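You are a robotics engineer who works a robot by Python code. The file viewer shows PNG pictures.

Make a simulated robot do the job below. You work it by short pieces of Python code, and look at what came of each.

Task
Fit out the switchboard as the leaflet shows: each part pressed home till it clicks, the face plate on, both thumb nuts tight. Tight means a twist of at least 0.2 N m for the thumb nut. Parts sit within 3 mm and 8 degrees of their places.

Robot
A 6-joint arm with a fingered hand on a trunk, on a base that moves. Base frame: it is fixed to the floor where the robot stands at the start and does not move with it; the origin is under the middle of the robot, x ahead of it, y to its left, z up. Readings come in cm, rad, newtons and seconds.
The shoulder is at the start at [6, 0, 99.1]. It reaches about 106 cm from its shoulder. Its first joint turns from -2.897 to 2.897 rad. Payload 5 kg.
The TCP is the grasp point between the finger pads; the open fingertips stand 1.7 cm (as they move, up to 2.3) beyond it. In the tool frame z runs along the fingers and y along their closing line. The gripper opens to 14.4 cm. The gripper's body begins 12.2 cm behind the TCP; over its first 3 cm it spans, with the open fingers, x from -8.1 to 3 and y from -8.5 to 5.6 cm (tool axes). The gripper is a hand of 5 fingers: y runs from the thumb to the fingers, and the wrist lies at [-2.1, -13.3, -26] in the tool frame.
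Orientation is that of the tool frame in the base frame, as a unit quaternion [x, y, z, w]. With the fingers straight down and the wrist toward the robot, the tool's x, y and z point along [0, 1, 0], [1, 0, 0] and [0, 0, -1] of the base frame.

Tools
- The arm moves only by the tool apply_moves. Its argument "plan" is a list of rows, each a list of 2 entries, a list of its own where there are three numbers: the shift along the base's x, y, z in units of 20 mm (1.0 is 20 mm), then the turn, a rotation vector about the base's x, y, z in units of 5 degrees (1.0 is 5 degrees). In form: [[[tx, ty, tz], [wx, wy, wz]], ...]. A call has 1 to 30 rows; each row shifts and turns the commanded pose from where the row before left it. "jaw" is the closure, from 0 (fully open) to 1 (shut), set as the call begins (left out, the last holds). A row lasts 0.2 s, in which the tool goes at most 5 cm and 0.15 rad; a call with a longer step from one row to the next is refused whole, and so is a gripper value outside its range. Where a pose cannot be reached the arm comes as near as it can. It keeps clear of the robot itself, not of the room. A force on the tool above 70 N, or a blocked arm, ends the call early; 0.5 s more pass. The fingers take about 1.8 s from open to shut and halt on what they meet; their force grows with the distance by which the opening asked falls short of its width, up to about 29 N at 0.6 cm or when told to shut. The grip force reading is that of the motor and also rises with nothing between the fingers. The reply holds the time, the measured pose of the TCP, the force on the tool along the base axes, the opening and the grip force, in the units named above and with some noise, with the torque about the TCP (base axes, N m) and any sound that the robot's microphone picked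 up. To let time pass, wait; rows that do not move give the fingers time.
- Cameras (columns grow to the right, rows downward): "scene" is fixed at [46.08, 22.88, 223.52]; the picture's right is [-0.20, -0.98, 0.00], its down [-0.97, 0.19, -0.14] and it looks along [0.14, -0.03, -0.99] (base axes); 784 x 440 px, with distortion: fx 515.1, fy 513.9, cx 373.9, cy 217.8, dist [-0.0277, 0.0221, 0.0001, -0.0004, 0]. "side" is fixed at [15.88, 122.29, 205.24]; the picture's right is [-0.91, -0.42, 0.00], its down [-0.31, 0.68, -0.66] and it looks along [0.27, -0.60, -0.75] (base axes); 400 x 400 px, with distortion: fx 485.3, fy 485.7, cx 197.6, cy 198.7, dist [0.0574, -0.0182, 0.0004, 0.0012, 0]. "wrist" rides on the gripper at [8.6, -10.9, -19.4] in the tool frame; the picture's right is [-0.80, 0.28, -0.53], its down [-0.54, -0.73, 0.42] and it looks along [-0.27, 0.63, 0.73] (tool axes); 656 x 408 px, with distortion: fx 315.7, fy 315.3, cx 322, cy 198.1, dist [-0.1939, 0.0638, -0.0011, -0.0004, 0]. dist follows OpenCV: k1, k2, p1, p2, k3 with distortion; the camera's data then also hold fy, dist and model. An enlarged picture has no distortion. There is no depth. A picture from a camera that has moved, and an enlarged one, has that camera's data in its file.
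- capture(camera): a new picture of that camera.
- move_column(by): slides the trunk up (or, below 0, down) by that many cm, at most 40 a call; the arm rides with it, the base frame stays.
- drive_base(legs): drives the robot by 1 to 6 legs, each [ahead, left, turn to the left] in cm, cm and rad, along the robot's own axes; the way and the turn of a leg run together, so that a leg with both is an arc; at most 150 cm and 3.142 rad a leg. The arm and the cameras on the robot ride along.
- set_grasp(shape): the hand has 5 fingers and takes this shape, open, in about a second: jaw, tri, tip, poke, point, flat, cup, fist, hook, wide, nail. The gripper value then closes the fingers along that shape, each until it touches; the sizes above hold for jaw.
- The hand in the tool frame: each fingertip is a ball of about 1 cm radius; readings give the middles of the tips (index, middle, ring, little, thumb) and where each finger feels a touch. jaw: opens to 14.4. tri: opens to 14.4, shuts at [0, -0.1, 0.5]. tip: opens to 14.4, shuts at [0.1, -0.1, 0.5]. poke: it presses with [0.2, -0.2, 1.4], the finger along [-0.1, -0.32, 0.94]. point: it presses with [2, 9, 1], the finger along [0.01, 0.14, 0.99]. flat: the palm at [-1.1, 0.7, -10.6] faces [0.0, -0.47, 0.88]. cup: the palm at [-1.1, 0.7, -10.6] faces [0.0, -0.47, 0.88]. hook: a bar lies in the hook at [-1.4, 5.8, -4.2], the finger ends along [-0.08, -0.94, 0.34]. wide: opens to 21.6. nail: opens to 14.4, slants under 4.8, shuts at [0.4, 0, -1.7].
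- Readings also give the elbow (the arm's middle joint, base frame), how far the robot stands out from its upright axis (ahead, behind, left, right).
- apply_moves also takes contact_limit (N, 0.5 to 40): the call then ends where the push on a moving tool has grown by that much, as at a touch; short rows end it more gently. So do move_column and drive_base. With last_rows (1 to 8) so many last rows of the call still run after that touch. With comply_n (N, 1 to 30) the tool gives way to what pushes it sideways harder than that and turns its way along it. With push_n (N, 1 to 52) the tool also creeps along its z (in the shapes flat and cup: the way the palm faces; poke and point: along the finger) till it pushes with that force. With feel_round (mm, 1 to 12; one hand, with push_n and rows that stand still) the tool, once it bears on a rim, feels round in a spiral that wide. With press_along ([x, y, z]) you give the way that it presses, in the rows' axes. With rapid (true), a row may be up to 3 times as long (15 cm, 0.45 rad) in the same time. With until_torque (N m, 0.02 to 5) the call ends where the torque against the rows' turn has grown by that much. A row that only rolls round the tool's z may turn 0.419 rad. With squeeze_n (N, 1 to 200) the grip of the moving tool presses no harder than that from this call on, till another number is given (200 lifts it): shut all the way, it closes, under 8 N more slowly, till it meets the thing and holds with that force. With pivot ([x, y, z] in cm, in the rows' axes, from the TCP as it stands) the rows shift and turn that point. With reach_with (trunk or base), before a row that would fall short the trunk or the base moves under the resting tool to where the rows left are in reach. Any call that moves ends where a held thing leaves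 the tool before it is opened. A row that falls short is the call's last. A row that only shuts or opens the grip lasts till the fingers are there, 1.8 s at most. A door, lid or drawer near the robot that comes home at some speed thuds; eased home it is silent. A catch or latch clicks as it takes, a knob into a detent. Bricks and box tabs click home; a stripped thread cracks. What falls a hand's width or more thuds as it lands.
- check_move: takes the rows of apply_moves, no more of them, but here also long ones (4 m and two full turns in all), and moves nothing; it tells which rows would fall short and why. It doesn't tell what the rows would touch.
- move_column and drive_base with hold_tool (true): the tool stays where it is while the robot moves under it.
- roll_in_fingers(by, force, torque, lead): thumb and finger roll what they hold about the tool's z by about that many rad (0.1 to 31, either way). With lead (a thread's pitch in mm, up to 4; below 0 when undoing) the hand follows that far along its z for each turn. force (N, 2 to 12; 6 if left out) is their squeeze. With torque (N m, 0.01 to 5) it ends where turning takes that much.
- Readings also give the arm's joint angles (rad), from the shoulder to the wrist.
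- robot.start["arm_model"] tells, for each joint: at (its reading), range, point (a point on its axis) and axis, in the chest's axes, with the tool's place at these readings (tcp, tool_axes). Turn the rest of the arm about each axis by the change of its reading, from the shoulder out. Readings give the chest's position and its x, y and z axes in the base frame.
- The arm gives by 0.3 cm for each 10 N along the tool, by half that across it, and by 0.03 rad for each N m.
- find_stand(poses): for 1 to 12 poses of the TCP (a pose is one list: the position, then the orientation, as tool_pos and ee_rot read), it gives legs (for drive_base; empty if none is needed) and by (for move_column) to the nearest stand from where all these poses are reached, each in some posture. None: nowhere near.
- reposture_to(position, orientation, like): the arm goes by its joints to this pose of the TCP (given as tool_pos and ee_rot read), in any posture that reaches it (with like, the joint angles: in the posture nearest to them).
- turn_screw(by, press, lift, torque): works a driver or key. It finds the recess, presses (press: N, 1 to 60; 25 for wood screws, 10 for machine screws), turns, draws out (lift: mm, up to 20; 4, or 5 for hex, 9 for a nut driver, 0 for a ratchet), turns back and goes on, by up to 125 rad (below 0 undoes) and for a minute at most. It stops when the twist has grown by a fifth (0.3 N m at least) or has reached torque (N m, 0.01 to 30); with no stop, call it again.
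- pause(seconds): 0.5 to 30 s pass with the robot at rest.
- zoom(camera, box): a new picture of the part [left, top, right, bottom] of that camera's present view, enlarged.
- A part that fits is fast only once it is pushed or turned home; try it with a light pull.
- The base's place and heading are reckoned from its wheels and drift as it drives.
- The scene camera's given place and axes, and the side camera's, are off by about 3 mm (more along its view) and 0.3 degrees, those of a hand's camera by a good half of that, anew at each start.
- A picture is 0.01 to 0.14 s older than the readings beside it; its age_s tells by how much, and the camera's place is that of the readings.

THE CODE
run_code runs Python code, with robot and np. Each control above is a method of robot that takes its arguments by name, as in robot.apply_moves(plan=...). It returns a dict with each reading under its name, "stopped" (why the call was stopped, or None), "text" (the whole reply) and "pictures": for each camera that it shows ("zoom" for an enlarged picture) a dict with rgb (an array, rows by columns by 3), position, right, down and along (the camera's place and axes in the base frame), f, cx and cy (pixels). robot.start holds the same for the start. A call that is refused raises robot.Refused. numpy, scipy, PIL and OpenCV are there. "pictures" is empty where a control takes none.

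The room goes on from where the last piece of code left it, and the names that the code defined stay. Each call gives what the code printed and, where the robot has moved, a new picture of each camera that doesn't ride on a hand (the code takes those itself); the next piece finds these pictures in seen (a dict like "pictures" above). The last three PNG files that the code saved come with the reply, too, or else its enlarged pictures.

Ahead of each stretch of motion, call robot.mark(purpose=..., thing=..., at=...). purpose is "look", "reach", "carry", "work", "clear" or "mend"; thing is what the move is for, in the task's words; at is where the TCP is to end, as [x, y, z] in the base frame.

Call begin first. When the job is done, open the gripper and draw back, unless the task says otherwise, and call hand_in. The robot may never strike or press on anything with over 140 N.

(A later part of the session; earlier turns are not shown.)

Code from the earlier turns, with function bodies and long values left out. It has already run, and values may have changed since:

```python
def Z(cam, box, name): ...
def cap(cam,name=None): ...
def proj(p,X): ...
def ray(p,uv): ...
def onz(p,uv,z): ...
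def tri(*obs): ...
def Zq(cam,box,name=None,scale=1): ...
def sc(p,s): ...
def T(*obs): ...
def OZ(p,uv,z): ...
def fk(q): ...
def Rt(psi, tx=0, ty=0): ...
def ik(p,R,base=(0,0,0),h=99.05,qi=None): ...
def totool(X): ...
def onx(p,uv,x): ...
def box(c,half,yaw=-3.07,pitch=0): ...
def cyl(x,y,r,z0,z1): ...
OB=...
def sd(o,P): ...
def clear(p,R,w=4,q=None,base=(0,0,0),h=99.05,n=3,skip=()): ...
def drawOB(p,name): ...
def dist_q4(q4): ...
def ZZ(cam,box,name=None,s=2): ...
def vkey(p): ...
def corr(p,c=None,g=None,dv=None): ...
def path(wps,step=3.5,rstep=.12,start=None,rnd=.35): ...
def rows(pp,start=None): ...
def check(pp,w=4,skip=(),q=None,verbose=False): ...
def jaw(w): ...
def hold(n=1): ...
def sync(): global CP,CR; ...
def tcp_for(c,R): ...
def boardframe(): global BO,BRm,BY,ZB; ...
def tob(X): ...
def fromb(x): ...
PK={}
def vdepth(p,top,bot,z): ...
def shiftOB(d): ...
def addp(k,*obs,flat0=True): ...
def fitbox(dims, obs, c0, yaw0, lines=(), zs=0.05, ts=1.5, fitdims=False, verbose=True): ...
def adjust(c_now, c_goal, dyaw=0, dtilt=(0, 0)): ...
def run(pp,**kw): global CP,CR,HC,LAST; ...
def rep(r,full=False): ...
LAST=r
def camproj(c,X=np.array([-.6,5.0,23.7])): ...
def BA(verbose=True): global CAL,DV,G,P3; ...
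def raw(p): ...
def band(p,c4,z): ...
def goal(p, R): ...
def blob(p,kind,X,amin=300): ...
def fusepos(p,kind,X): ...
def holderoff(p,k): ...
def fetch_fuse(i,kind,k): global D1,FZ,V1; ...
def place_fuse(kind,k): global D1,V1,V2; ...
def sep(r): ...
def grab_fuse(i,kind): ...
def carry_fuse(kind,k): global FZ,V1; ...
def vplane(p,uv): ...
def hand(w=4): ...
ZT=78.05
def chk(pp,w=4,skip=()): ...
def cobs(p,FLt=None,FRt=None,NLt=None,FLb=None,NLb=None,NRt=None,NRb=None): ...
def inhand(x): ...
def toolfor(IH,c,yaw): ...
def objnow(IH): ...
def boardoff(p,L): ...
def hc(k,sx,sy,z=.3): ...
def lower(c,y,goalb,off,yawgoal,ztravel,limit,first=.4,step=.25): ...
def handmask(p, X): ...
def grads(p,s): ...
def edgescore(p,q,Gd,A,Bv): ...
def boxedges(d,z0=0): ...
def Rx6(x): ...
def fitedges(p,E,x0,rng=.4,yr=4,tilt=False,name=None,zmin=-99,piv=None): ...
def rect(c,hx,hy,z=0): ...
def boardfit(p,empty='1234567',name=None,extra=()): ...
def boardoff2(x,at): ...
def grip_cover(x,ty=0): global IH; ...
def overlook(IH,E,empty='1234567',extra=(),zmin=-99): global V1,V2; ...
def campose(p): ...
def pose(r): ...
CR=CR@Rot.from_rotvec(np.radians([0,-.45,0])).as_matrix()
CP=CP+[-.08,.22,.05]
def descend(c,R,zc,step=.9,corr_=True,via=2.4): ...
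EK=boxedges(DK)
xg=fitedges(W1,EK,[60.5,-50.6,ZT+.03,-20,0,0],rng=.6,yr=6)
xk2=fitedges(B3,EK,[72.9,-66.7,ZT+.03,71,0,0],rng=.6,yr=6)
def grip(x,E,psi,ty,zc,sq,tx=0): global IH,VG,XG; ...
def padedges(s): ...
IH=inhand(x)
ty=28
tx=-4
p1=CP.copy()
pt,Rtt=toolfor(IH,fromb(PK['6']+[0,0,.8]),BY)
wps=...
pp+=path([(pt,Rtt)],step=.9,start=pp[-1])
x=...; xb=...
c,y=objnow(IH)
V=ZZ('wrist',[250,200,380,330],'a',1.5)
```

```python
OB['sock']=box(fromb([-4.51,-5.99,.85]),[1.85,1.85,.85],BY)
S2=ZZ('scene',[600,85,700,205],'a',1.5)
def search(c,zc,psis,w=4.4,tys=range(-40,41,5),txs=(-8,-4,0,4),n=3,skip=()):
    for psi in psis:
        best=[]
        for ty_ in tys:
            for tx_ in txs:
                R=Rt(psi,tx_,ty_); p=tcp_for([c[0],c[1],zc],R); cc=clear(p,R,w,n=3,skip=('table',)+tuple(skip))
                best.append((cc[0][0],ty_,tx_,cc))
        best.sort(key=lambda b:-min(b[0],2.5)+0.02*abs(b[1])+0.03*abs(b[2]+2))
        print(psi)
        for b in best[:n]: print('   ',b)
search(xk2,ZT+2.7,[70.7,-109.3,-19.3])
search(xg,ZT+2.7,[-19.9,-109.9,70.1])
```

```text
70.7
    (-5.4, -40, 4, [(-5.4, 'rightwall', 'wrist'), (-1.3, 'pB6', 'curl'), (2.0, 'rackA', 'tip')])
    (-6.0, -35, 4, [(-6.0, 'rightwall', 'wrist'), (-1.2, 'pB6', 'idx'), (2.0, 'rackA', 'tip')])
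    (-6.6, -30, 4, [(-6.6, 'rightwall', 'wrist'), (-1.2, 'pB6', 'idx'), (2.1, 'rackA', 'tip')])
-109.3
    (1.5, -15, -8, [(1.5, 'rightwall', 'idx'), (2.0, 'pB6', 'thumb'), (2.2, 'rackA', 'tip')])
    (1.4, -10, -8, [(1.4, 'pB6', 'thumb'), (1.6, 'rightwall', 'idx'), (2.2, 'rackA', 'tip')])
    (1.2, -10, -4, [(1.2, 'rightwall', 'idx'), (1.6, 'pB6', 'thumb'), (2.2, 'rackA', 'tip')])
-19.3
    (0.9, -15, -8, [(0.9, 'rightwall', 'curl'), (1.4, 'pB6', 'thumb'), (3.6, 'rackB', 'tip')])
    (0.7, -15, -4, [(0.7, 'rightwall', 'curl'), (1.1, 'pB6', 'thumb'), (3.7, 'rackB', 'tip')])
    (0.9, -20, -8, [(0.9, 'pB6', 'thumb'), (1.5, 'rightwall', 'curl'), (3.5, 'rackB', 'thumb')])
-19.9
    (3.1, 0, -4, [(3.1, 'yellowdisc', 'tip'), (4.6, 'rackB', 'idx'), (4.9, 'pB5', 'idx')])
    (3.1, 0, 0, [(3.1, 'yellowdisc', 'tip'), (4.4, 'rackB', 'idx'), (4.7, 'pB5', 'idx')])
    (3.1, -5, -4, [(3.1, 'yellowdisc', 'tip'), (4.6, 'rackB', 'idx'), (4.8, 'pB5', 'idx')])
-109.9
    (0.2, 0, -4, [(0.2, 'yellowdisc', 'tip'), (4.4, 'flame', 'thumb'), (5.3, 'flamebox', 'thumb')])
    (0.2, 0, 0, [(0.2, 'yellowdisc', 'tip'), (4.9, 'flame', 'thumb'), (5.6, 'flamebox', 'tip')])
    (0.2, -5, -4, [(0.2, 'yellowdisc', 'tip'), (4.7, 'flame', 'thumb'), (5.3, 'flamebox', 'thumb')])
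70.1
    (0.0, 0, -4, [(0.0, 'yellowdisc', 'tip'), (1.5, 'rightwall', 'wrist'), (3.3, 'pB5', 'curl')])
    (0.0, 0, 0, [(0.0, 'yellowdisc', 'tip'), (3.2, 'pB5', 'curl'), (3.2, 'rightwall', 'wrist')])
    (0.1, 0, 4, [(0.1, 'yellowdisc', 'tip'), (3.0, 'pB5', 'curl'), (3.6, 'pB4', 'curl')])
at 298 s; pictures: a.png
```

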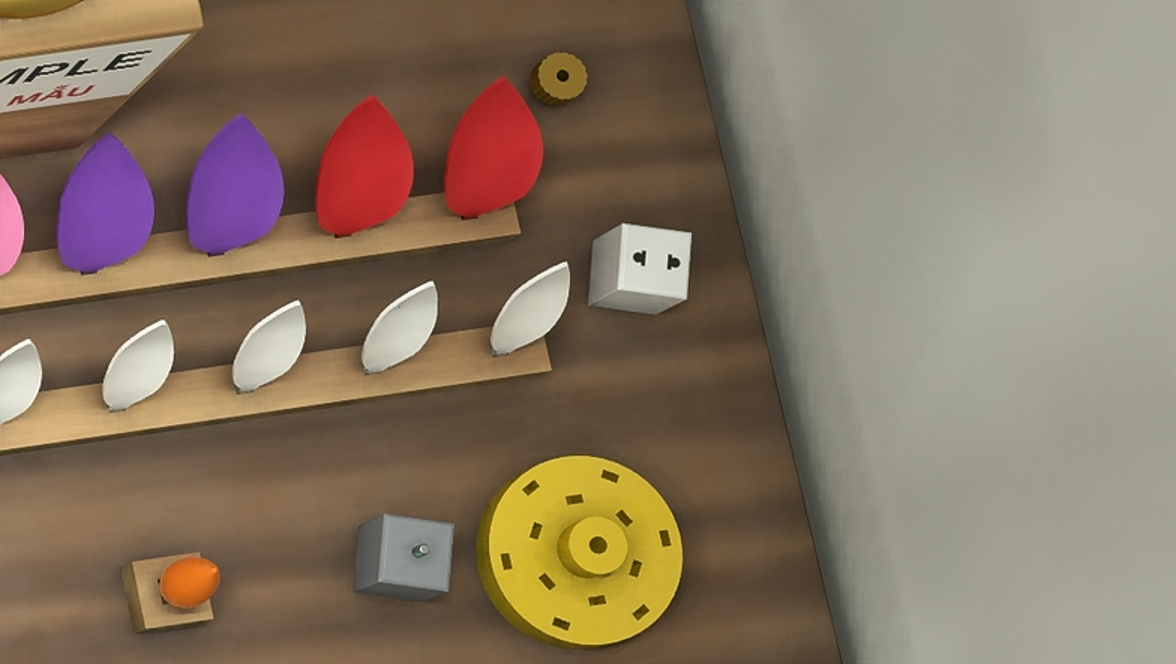

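```python
p0=CP.copy(); R0=CR.copy()
ty=-12; tx=-5; Rk=Rt(-109.3,tx,ty); pk=tcp_for([xk2[0],xk2[1],ZT+2.7],Rk); print(pk)
for d in [(0,0,0),(0,0,3.2),(0,0,6),(0,0,9),(-3,0,3.2),(-3,0,6),(-6,0,6),(2,0,6),(-6,2,7),(-8,4,8)]:
    print(d,clear(pk+d,Rk,4.4))
wps=[(p0+[0,0,3.5],R0),((58,0,89),Rt(-95,-4,15)),((63,-30,91.5),Rt(-103,-5,0)),((65,-56,91.5),Rt(-109,tx,-10)),(pk+[-3,.6,7],Rk),(pk+[0,0,3.2],Rk)]
pp=path(wps,step=3.6); q=check(pp,4.4,verbose=True)
print(robot.check_move(plan=rows(pp))['text'][:300])
```

```text
[ 72.98 -66.85  81.26]
(0, 0, 0) [(1.3, 'rightwall', 'idx'), (1.7, 'pB6', 'thumb'), (2.2, 'rackA', 'tip')]
(0, 0, 3.2) [(1.2, 'pB6', 'thumb'), (1.3, 'rightwall', 'idx'), (4.0, 'rackA', 'tip')]
(0, 0, 6) [(1.3, 'rightwall', 'idx'), (1.5, 'pB6', 'tip'), (5.9, 'pA6', 'tip')]
(0, 0, 9) [(1.3, 'rightwall', 'idx'), (2.4, 'pB6', 'tip'), (7.7, 'lamp', 'wrist')]
(-3, 0, 3.2) [(0.5, 'pB6', 'thumb'), (1.1, 'rightwall', 'idx'), (3.6, 'rackB', 'tip')]
(-3, 0, 6) [(1.1, 'rightwall', 'idx'), (1.3, 'pB6', 'tip'), (6.2, 'rackB', 'tip')]
(-6, 0, 6) [(0.9, 'rightwall', 'idx'), (2.3, 'pB6', 'thumb'), (5.4, 'yellowdisc', 'tip')]
(2, 0, 6) [(1.4, 'rightwall', 'idx'), (2.5, 'pB6', 'tip'), (4.4, 'pA6', 'tip')]
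(-6, 2, 7) [(2.3, 'pB6', 'tip'), (2.9, 'rightwall', 'idx'), (6.0, 'yellowdisc', 'tip')]
(-8, 4, 8) [(4.6, 'pB6', 'tip'), (4.8, 'rightwall', 'idx'), (6.3, 'yellowdisc', 'tip')]
[52.31 16.3  83.7 ] [-1.3   0.37  1.71 -1.26  2.15  2.45] 0.0 [(0.6, 'sock', 'tip'), (2.7, 'sw', 'tip')]
[52.88 14.68 85.8 ] [-1.27  0.32  1.73 -1.29  2.19  2.38] 0.0 [(1.9, 'sock', 'tip'), (2.9, 'studR', 'tip')]
[54.01 11.45 86.51] [-1.21  0.24  1.8  -1.27  2.16  2.33] 0.0 [(2.6, 'sock', 'tip'), (3.0, 'studR', 'tip')]
[55.14  8.21 87.21] [-1.14  0.17  1.85 -1.26  2.14  2.27] 0.0 [(3.4, 'covers', 'tip'), (4.4, 'sock', 'tip')]
[56.26  4.98 87.92] [-1.07  0.11  1.9  -1.25  2.13  2.19] 0.0 [(3.7, 'covers', 'tip'), (5.3, 'studR', 'tip')]
[57.39  1.74 88.62] [-0.99  0.06  1.93 -1.25  2.12  2.11] 0.0 [(5.7, 'covers', 'tip'), (7.1, 'green', 'tip')]
[58.26 -1.59 89.13] [-0.91  0.01  1.97 -1.25  2.1   2.03] 0.0 [(7.4, 'green', 'tip'), (8.4, 'covers', 'tip')]
[58.84 -5.02 89.42] [-0.83 -0.04  2.01 -1.25  2.08  1.97] 0.0 [(7.4, 'green', 'tip'), (9.0, 'board', 'tip')]
[59.41 -8.46 89.71] [-0.75 -0.08  2.04 -1.26  2.07  1.9 ] 0.0 [(7.7, 'green', 'tip'), (9.0, 'board', 'tip')]
[ 59.98 -11.9   89.99] [-0.66 -0.12  2.06 -1.26  2.04  1.83] 0.0 [(7.9, 'green', 'tip'), (9.0, 'board', 'tip')]
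[ 60.56 -15.34  90.28] [-0.56 -0.14  2.08 -1.27  2.02  1.76] 0.0 [(8.6, 'green', 'tip'), (9.0, 'board', 'tip')]
[ 61.13 -18.78  90.56] [-0.46 -0.15  2.08 -1.27  1.99  1.68] 0.0 [(9.0, 'board', 'tip'), (9.0, 'table', 'tip')]
[ 61.7  -22.22  90.85] [-0.36 -0.16  2.07 -1.27  1.96  1.61] 0.0 [(9.0, 'board', 'tip'), (9.0, 'table', 'tip')]
[ 62.28 -25.66  91.14] [-0.26 -0.15  2.05 -1.28  1.94  1.54] 0.0 [(9.0, 'board', 'tip'), (9.0, 'table', 'tip')]
[ 62.85 -29.1   91.42] [-0.17 -0.13  2.03 -1.28  1.91  1.47] 0.0 [(6.6, 'flame', 'tip'), (9.0, 'board', 'tip')]
[ 63.2  -32.57  91.5 ] [-0.07 -0.11  2.   -1.28  1.87  1.41] 0.0 [(5.0, 'flame', 'tip'), (8.8, 'pB2', 'tip')]
[ 63.47 -36.06  91.5 ] [ 0.02 -0.08  1.98 -1.27  1.83  1.36] 0.0 [(4.8, 'flame', 'tip'), (7.4, 'lamp', 'cam')]
[ 63.73 -39.55  91.5 ] [ 0.1  -0.05  1.94 -1.27  1.79  1.3 ] 0.0 [(5.1, 'flame', 'tip'), (5.4, 'lamp', 'cam')]
[ 64.   -43.03  91.5 ] [ 0.19 -0.    1.89 -1.27  1.76  1.25] 0.0 [(4.2, 'lamp', 'cam'), (4.7, 'flame', 'tip')]
[ 64.27 -46.52  91.5 ] [ 0.26  0.05  1.84 -1.27  1.73  1.2 ] 0.0 [(3.8, 'lamp', 'cam'), (5.7, 'flame', 'tip')]
[ 64.54 -50.01  91.5 ] [ 0.33  0.1   1.77 -1.27  1.72  1.14] 0.0 [(4.4, 'lamp', 'cam'), (6.6, 'pB4', 'tip')]
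[ 64.81 -53.5   91.5 ] [ 0.4   0.17  1.7  -1.27  1.71  1.09] 0.0 [(5.8, 'lamp', 'arm'), (6.2, 'pB5', 'tip')]
[ 65.42 -56.85  91.23] [ 0.45  0.24  1.61 -1.28  1.7   1.04] 0.0 [(5.3, 'pB5', 'tip'), (5.9, 'lamp', 'arm')]
[ 66.89 -59.88  90.27] [ 0.49  0.33  1.52 -1.28  1.69  1.01] 0.0 [(3.5, 'pB6', 'tip'), (4.2, 'pB5', 'tip')]
[ 68.36 -62.91  89.31] [ 0.52  0.42  1.41 -1.28  1.68  0.97] 0.0 [(1.6, 'pB6', 'tip'), (5.0, 'pB5', 'tip')]
[ 69.83 -65.93  88.36] [ 0.55  0.52  1.29 -1.28  1.69  0.93] 0.0 [(0.9, 'pB6', 'tip'), (2.0, 'rightwall', 'idx')]
[ 71.91 -66.64  85.82] [ 0.54  0.6   1.22 -1.28  1.68  0.95] 0.0 [(0.7, 'pB6', 'thumb'), (1.4, 'rightwall', 'idx')]
[ 72.98 -66.85  84.46] [ 0.54  0.64  1.19 -1.28  1.68  0.96] 0.0 [(1.2, 'pB6', 'thumb'), (1.3, 'rightwall', 'idx')]
rows 28 ikerr 0.00 maxdq 0.12 min|q6| 1.68 qend [ 0.54  0.64  1.19 -1.28  1.68  0.96] [(0.6, 'sock', 'tip', (52, 16, 84)), (0.7, 'pB6', 'thumb', (72, -67, 86)), (1.3, 'rightwall', 'idx', (73, -67, 84)), (2.7, 'sw', 'tip', (52, 16, 84))]
every row is in reach
fingertips at the last pose, as now bent (base frame): [[71.9, -69.1, 84.0], [73.6, -66.0, 92.7], [71.7, -64.9, 94.2], [70.3, -64.2, 95.2], [73.6, -64.2, 83.8]]
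at 298 s; pictures: scene, side
```

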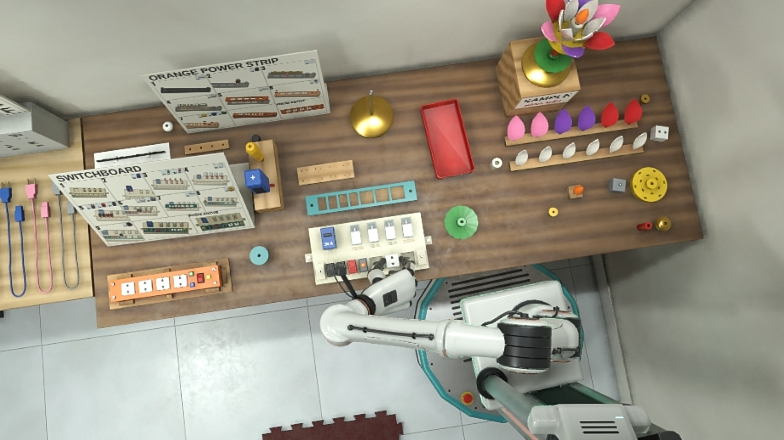

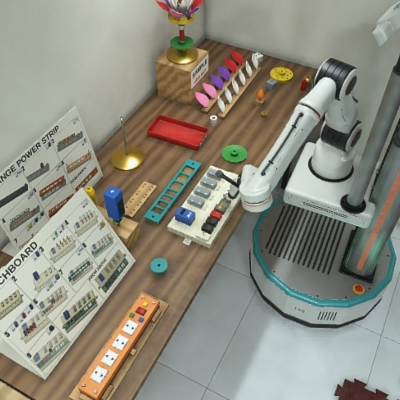

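```python
robot.mark(purpose='clear',thing='socket',at=list(p0+[0,0,3]))
r=run(hold(1)+path([(p0+[0,0,3],CR)],step=1.6),jaw=jaw(4.3))
wps=[((57,2,89),Rt(-95,-4,15)),((62,-30,91.5),Rt(-103,-5,0)),((65,-54,91.8),Rt(-109,tx,-10)),(pk+[-1.5,1,9.7],Rk),(pk+[0,0,7.5],Rk)]
pp=path(wps,step=3.6); pp+=path([(pk+[0,0,3.2],Rk)],step=1.6,start=pp[-1])
if chk(pp,4.4):
    robot.mark(purpose='reach',thing='socket',at=list(pk))
    r=run(pp,jaw=jaw(4.4))
    V=ZZ('wrist',[240,190,380,340],None,1.5); x=fitedges(V,EK,xk2[:6],rng=.7,yr=6,name='e0')
    F=ZZ('wrist',[0,0,656,408],'a',2); N2b=F
```

```text
t 299.8 pos [52.05 16.49 84.9 ] err [-0.26  0.19 -0.05] [ 0.    0.04 -0.27] F [-0.5, 0.9, 0.2] M [-0.04, 0.0, 0.03] w 4.54 g 0.2 tips [0.03 3.3  0.59] [ 0.09 -3.41  0.4 ]
rows 29 ikerr 0.00 maxdq 0.14 min|q6| 1.68 qend [ 0.54  0.64  1.19 -1.28  1.68  0.96] [(1.2, 'pB6', 'thumb', (73, -67, 84)), (1.3, 'rightwall', 'idx', (73, -67, 89)), (1.5, 'sock', 'tip', (53, 15, 85)), (2.6, 'studR', 'tip', (53, 15, 85))]
every row is in reach
t 306.7 pos [ 72.82 -66.77  84.5 ] err [-0.16  0.08  0.04] [-0.14  0.15 -0.13] F [0.3, 0.0, -0.3] M [-0.02, -0.01, 0.03] w 4.54 g 0.1 tips [0.03 3.16 0.55] [ 0.09 -3.41  0.4 ]
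  edges [ 72.88 -66.96  78.08  70.51   0.     0.  ] moved [-0.07 -0.23  0.   -0.19  0.    0.  ] n 217 score 0.398
at 307 s; pictures: scene, side, e0.png, a.png
```

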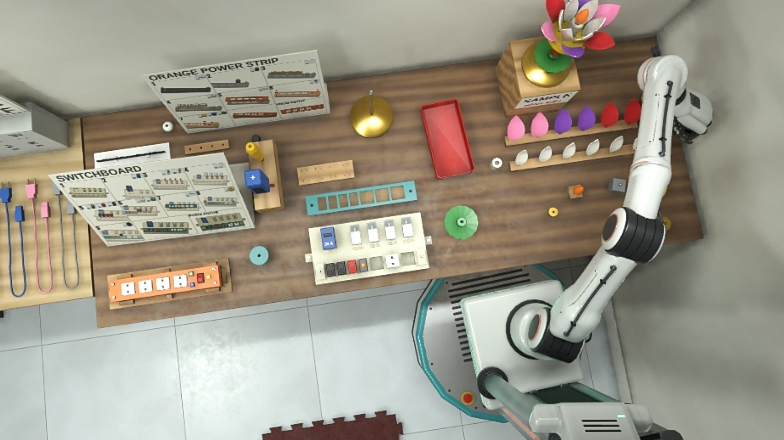

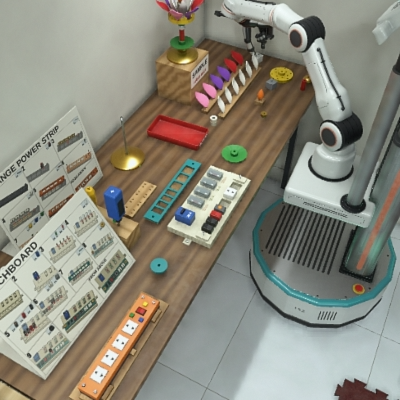

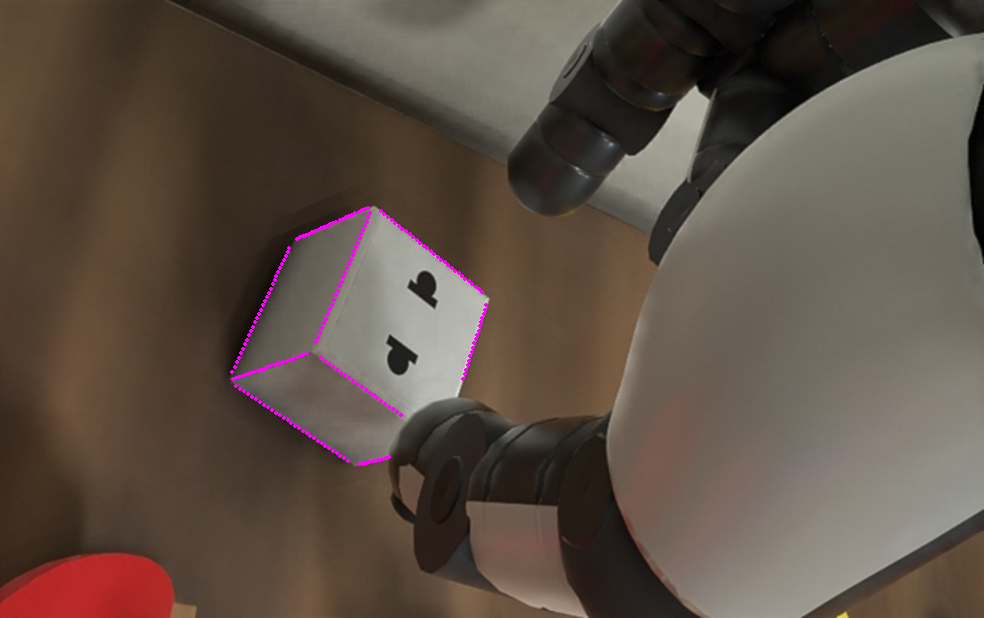

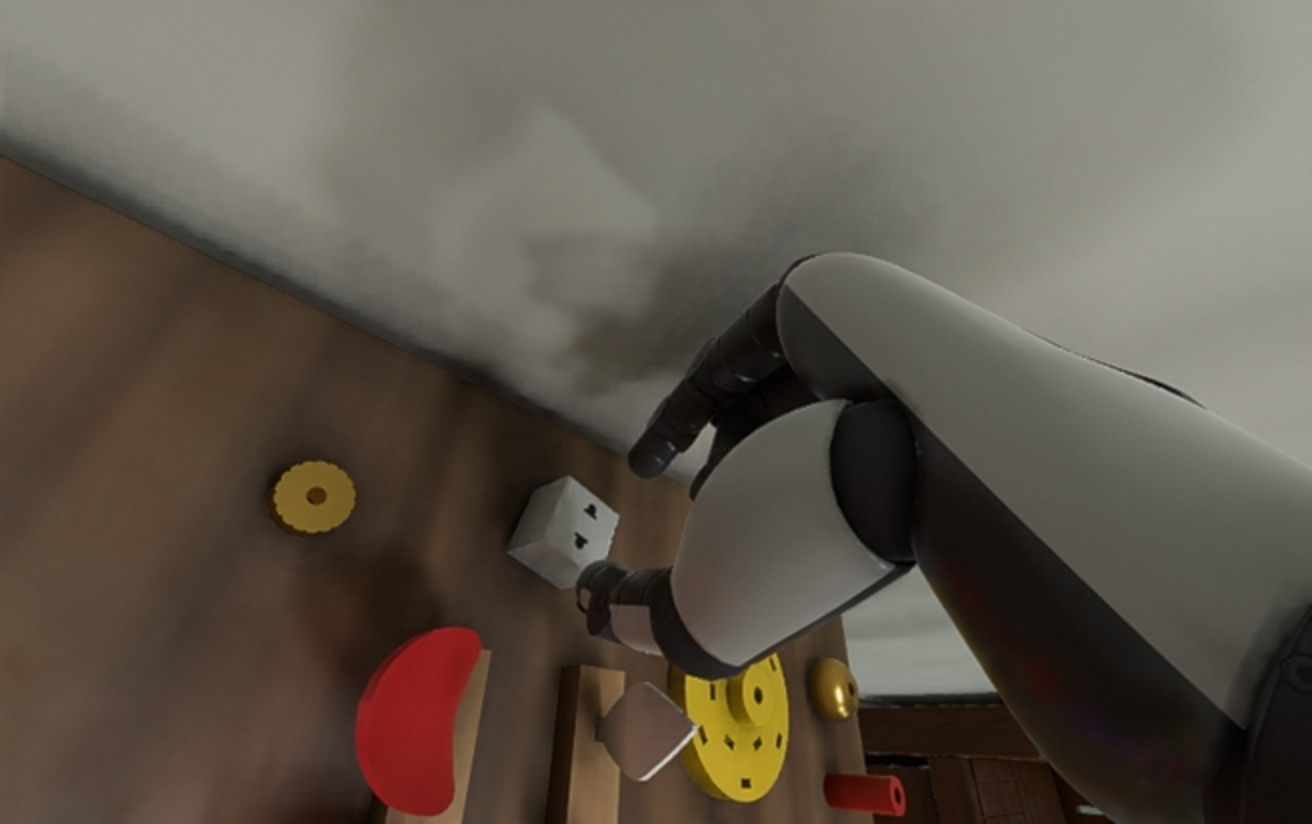

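```python
N2c=ZZ('wrist',[110,218,210,280],'b',1.5)
print([onz(F,u,ZT) for u in [(0,154),(400,343),(620,454)]])
s=grip(x,EK,x[3]-180,ty,ZT+2.7,8,tx=tx)
```

```text
[array([ 95.55, -74.88,  78.05]), array([ 82.1 , -74.4 ,  78.05]), array([ 67.78, -73.41,  78.05])]
  clear [(1.0, 'rightwall', 'idx'), (1.9, 'pB6', 'thumb'), (2.3, 'rackA', 'tip')]
t 308.0 pos [ 72.79 -67.02  81.18] err [-0.23  0.12 -0.06] [-0.19  0.26  0.1 ] F [0.4, 0.6, -0.4] M [0.02, 0.03, 0.0] w 4.54 g 0.2 tips [0.03 3.16 0.55] [ 0.09 -3.41  0.4 ]
t 310.1 pos [ 72.82 -67.07  81.22] err [-0.21  0.07 -0.02] [-0.2   0.22  0.13] F [-0.3, 0.2, 0.4] M [-0.03, -0.01, -0.02] w 3.08 g 8.1 tips [0.05 2.41 0.58] [-0.03 -2.88  0.43]
   > mean force: [-0.04, 0.03, 0.01]
   > touch: [[0.0, 1.64, 0.53], -, -, -, [-0.05, -1.91, 0.5]]
  edges [ 72.82 -67.04  78.08  70.1    0.     0.  ] moved [-0.06 -0.08  0.   -0.4   0.    0.  ] n 166 score 0.414
in hand [ 0.65 -0.31  3.05] sep 5.29
at 310 s; pictures: scene, side, b.png, e0.png
```

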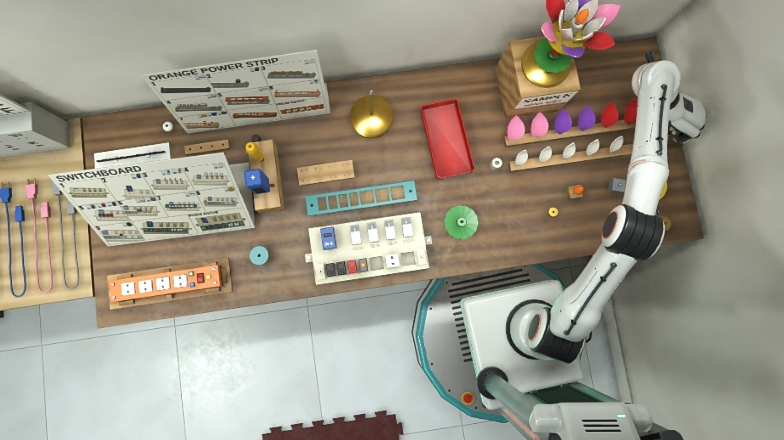

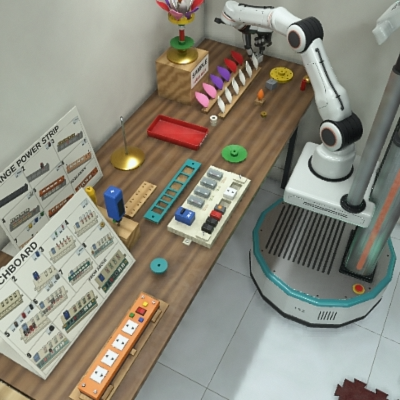

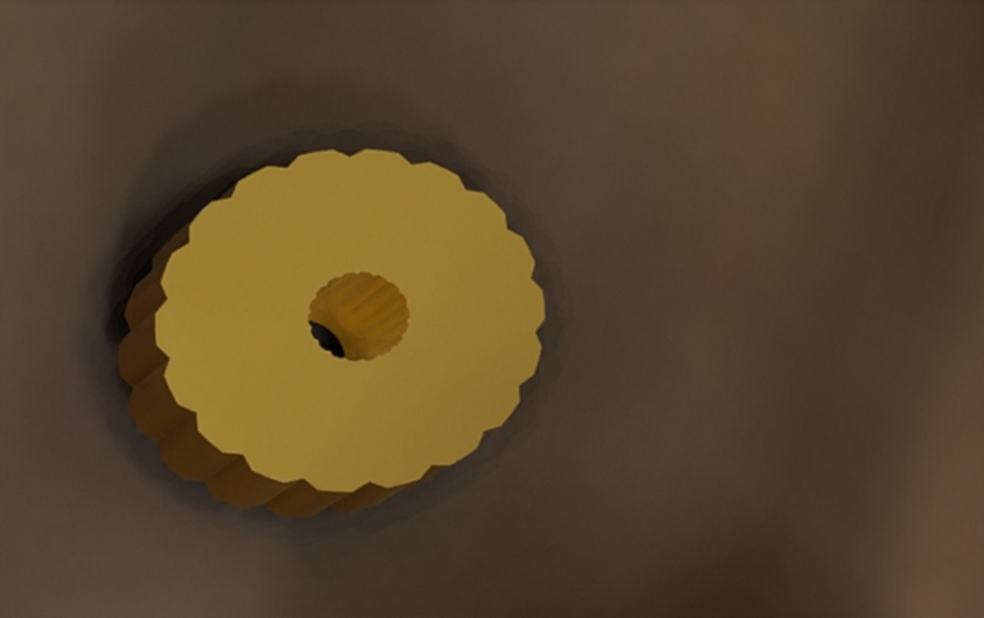

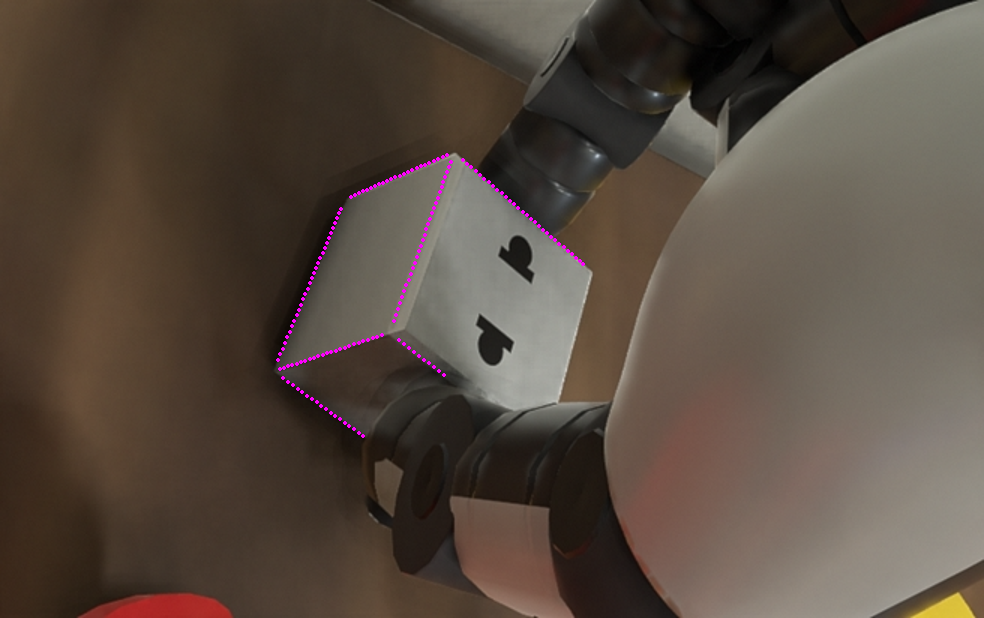

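```python
p1=CP.copy(); pt,Rtt=toolfor(IH,fromb(PK['7']+[0,0,.8]),BY+180)
wps=[(p1+[0,0.3,4],CR),(p1+[-1,.6,9],CR),((64,-56,92.5),Rt(-102,tx,ty)),((63,-28,91.5),Rt(-60,tx,ty)),((56,2,89),Rt(-18,tx,ty)),(pt+[.3,-.8,3.2],Rtt),(pt+[0,0,1.8],Rtt)]
pp=path(wps,step=3.8,rstep=.13); pp+=path([(pt,Rtt)],step=.9,start=pp[-1])
if chk(pp,3.1):
    robot.mark(purpose='carry',thing='socket',at=list(pt))
    r=run(pp); print(sep(r))
    x,xb=overlook(IH,EK,'5',extra=rect((0,0),7.87,15.78)); print(tob(x[:3]), tob(objnow(IH)[0]))
```

```text
rows 28 ikerr 0.00 maxdq 0.18 min|q6| 1.40 qend [-1.26 -0.1   2.19 -1.24  1.4   1.22] [(1.1, 'rightwall', 'idx', (73, -67, 83)), (1.7, 'pB6', 'thumb', (73, -67, 83)), (2.2, 'sock', 'tip', (52, 12, 84)), (2.5, 'covers', 'tip', (52, 12, 84))]
every row is in reach
t 316.7 pos [52.03 12.45 84.42] err [-0.07  0.29  0.16] [ 0.14 -0.16  0.08] F [-0.1, -0.3, -0.3] M [-0.02, 0.03, 0.01] w 3.07 g 8.3 tips [0.05 2.41 0.58] [-0.03 -2.88  0.43]
   > touch: [[0.03, 1.69, 0.49], -, -, -, [-0.04, -1.9, 0.58]]
5.29
  edges [ 52.    12.49  81.28 178.78   0.91   0.53] moved [-0.    0.04  0.    1.82  0.77  0.69] n 164 score 0.285
  edges [57.22 22.31 80.33 -3.29  0.    0.  ] moved [ 0.09  0.01  0.   -0.17  0.    0.  ] n 299 score 0.340
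[ -4.59 -10.07   0.96] [ -4.58 -10.11   0.96]
at 317 s; pictures: scene, side, e1.png, e2.png
```

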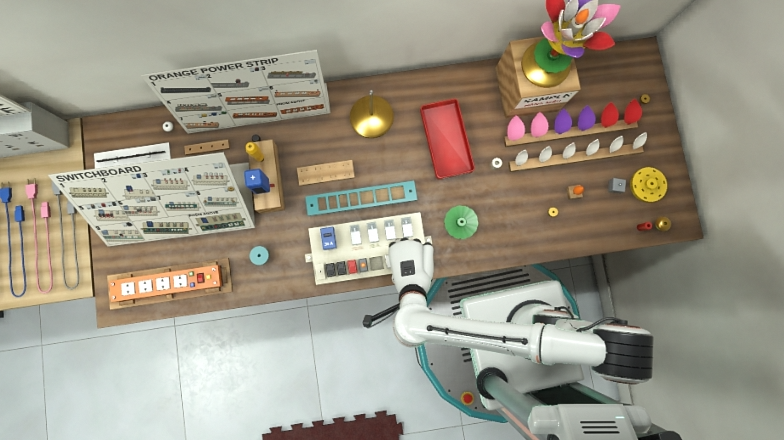

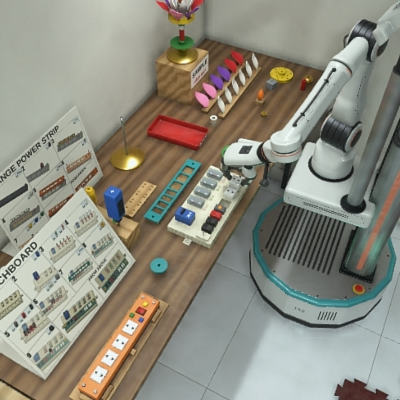

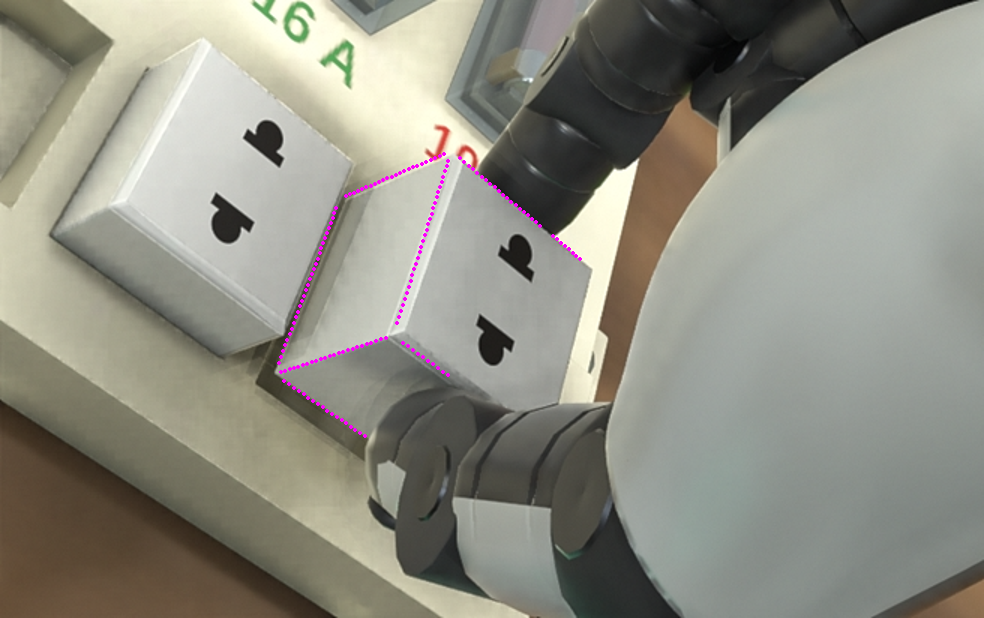

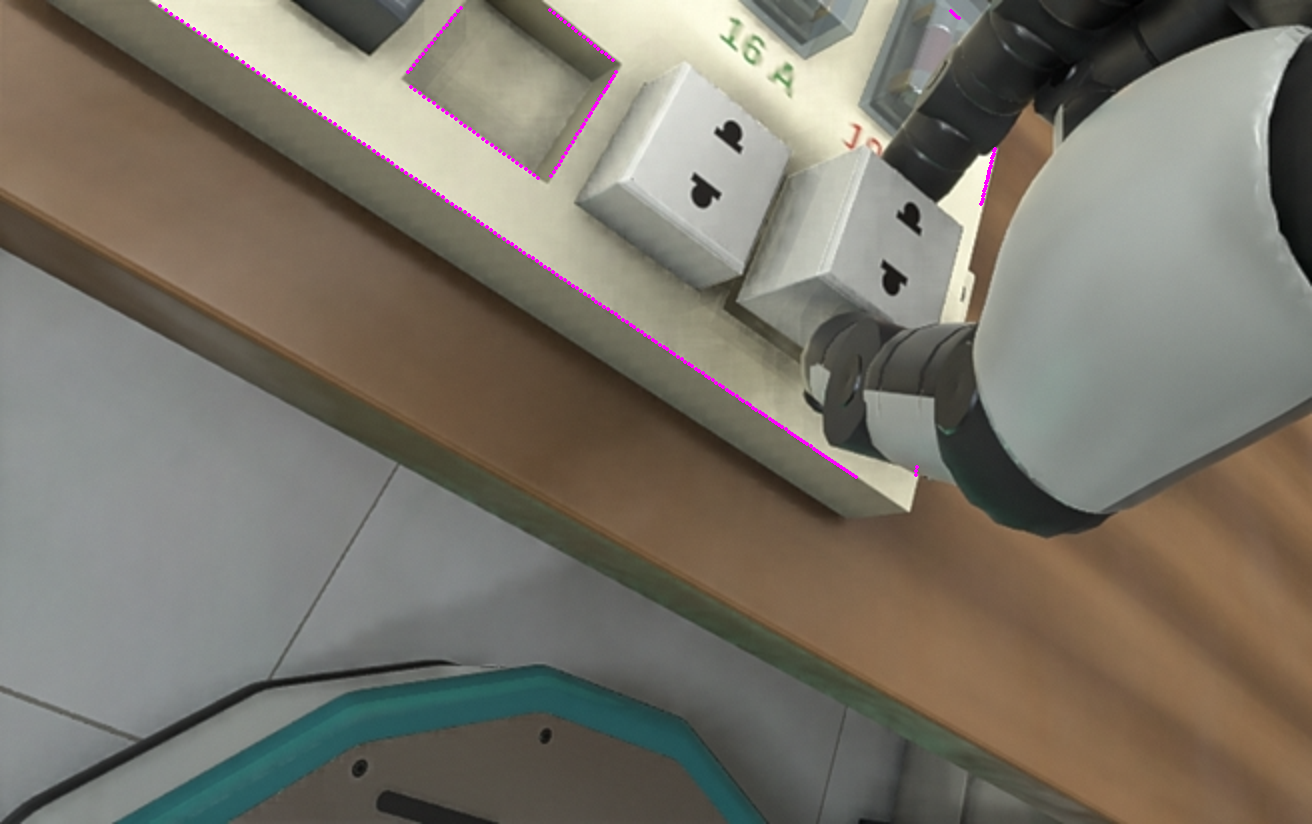

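```python
c,y=objnow(IH); c=(c+x[:3])/2; y=(y*3+x[3])/4
robot.mark(purpose='work',thing='socket',at=list(CP+[0.1,-0.3,-2.3]))
r=lower(c,y,PK['7'],boardoff2(xb,PK['7']),BY,3.0,12,first=.45)
c,y=objnow(IH); print(tob(c),y)
V=ZZ('wrist',[250,200,380,330],'a',1.5)
```

```text
shift [ 0.12 -0.29  0.  ] -0.5314178380449448
t 319.6 pos [52.07 12.21 82.47] err [-0.15  0.35  0.06] [ 0.11  0.03 -0.01] F [-0.4, -0.4, 1.9] M [-0.02, 0.02, -0.03] w 3.06 g 8.4 tips [-0.05  2.58  0.58] [-0.05 -2.67  0.38]
   > touch: [[0.01, 1.8, 0.46], -, -, -, [0.06, -2.03, 0.74]]
   > stopped in row 12: the force on the tool changed by as much as was asked; the commanded pose now lies on the row's line, as far along as the tool got
[ -4.54 -10.35  -1.  ] 176.33662445862174
at 320 s; pictures: scene, side, a.png
```

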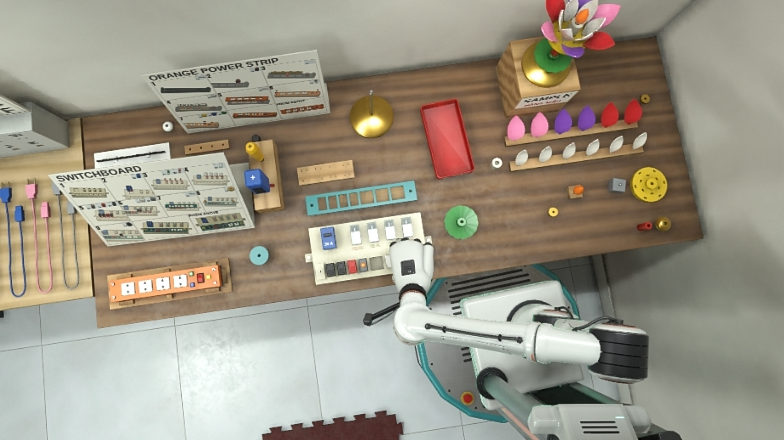

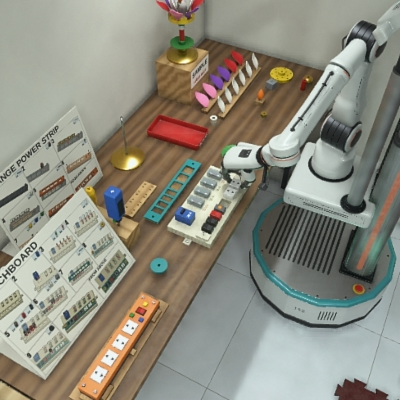

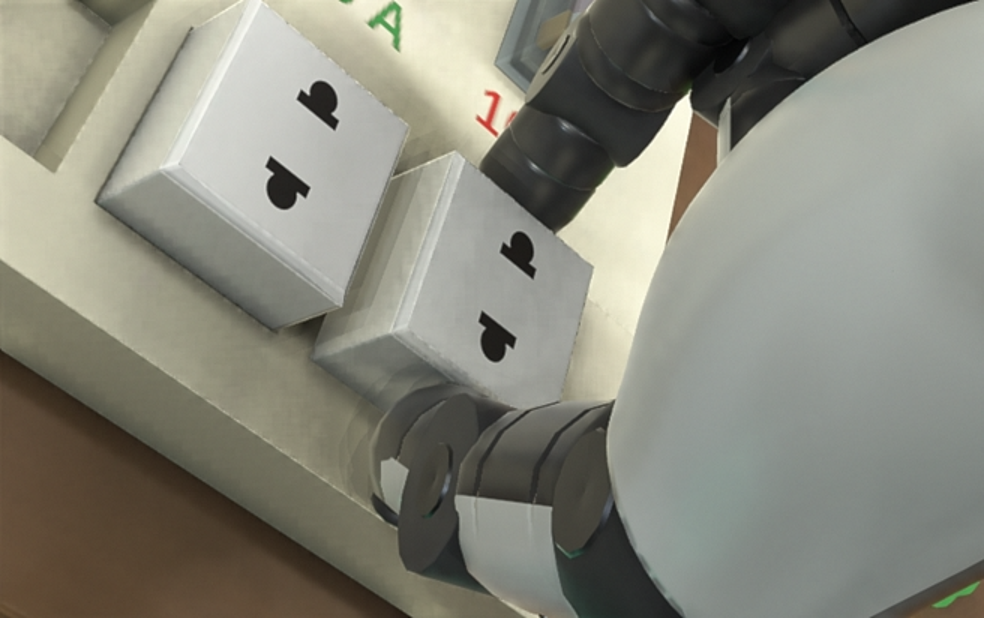

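```python
r=run(path([(CP-[0,0,1.0],CR)],step=.2),contact_limit=15)
c,y=objnow(IH); print(tob(c),y)
V=ZZ('wrist',[250,200,380,330],'a',1.5)
```

```text
t 321.2 pos [52.13 12.11 82.47] err [-0.08  0.24  0.08] [0.18 0.25 0.02] F [1.0, -1.1, 2.6] M [-0.04, 0.14, 0.01] w 3.26 g 8.0 tips [0.05 2.49 0.48] [-0.05 -2.79  0.37]
   > touch: [[0.01, 1.63, 0.53], -, -, -, [0.12, -2.21, 0.82]]
   > stopped in row 5: the force on the tool changed by as much as was asked; the commanded pose now lies on the row's line, as far along as the tool got
[ -4.48 -10.45  -0.99] 176.37068199027777
at 321 s; pictures: scene, side, a.png
```

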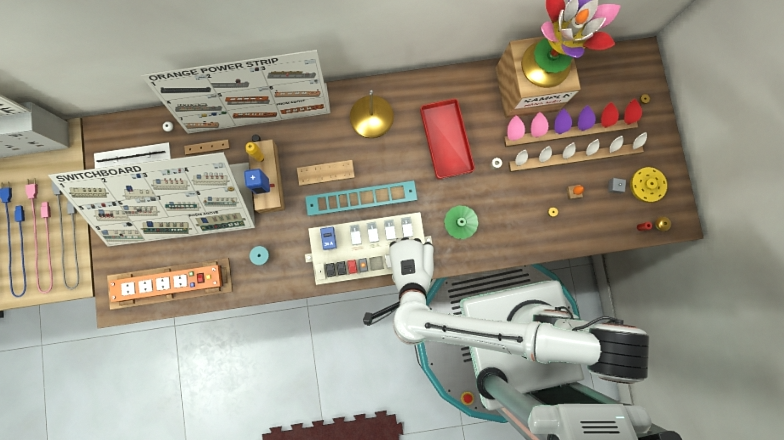

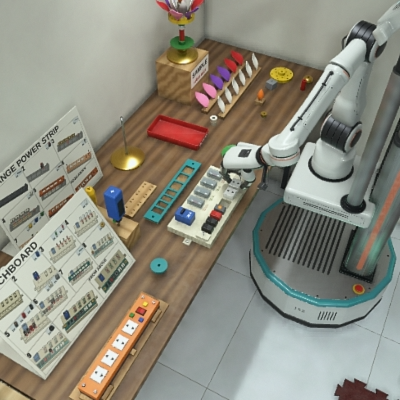

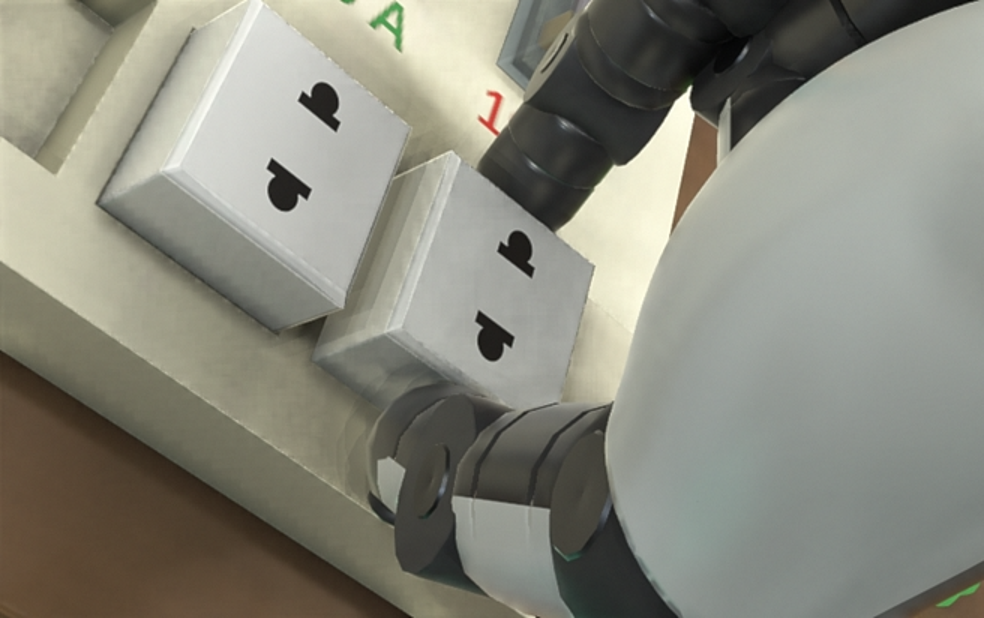

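```python
NL=np.array([0.03,-0.4,1.8])
def toppress(cb,ztop,R,limit=18,trav=1.6,gap=.45):
    c=fromb([cb[0],cb[1],ztop+gap]); p=c-R@NL+(CP-pose(LAST)[0])*[.7,.7,0]
    return p
Rp=Rt(BY,0,-4); pa=toppress(PK['7'],1.9,Rp); print(pa,CP)
robot.mark(purpose='work',thing='socket',at=list(pa-[0,0,1]))
r=run(hold(1)+path([(np.r_[CP[:2],pa[2]],Rp)],step=1.2),jaw=jaw(3.9))
r=run(path([(pa,Rp)],step=.2)+hold(0),jaw=1,squeeze_n=10)
V=ZZ('wrist',[250,200,380,330],'a',1.5)
```

```text
[52.53 12.05 84.47] [52.21 11.86 82.39]
t 322.9 pos [52.01 12.08 84.52] err [-0.21  0.22  0.05] [ 0.08 -0.23 -0.12] F [0.0, -0.4, 1.0] M [0.04, 0.01, 0.0] w 4.24 g 0.0 tips [0.05 3.05 0.58] [ 0.11 -3.26  0.38]
t 323.8 pos [52.47 12.25 84.43] err [-0.05  0.2  -0.04] [-0.02 -0.29 -0.18] F [0.8, -1.3, 0.9] M [-0.03, 0.03, -0.01] w 1.91 g 0.1 tips [0.07 1.82 0.63] [ 0.04 -2.44  0.41]
at 324 s; pictures: scene, side, a.png
```

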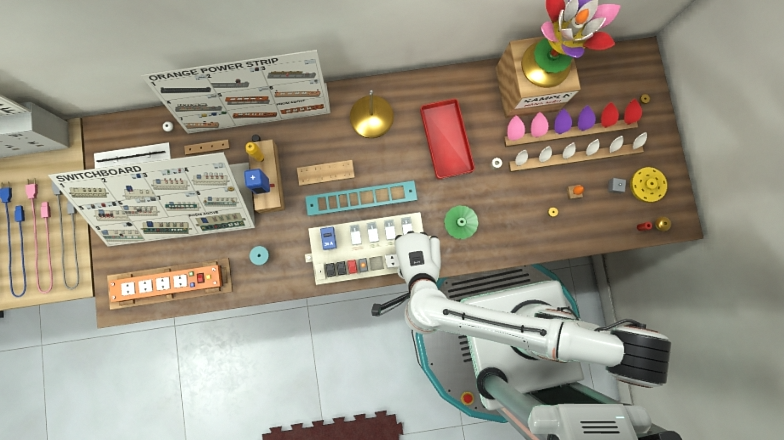

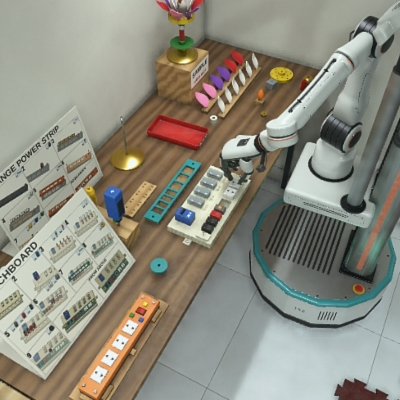

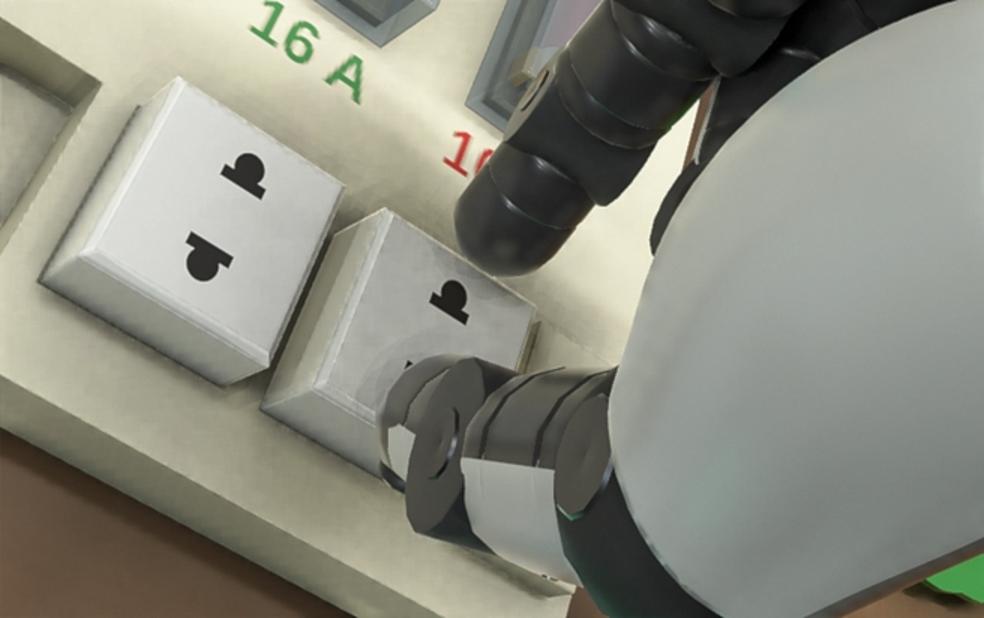

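```python
r=run(hold(1),jaw=1)
r=run(path([(CP-[0,0,1.7],CR)],step=.25),contact_limit=18)
print(tob(pose(LAST)[0]+pose(LAST)[1]@NL))
V=ZZ('wrist',[250,200,380,330],'a',1.5)
```

```text
t 324.9 pos [52.37 12.26 84.57] err [-0.16  0.21  0.1 ] [-0.05 -0.37 -0.15] F [0.0, 0.3, 0.8] M [0.01, 0.04, 0.01] w 0.0 g 9.5 tips [0.22 0.56 0.54] [-0.04 -1.09  0.45]
   > mean force: [0.07, 0.12, -0.1]
t 327.0 pos [52.5  12.39 84.05] err [-0.03  0.34  0.05] [ 0.08 -0.67 -0.12] F [1.8, -0.3, 2.3] M [0.02, 0.01, 0.02] w 0.0 g 10.0 tips [0.22 0.56 0.54] [ 0.05 -1.03  0.41]
   > heard: snap
   > stopped in row 7: the force on the tool changed by as much as was asked; the commanded pose now lies on the row's line, as far along as the tool got
[ -4.47 -10.23   1.93]
at 327 s; pictures: scene, side, a.png
```

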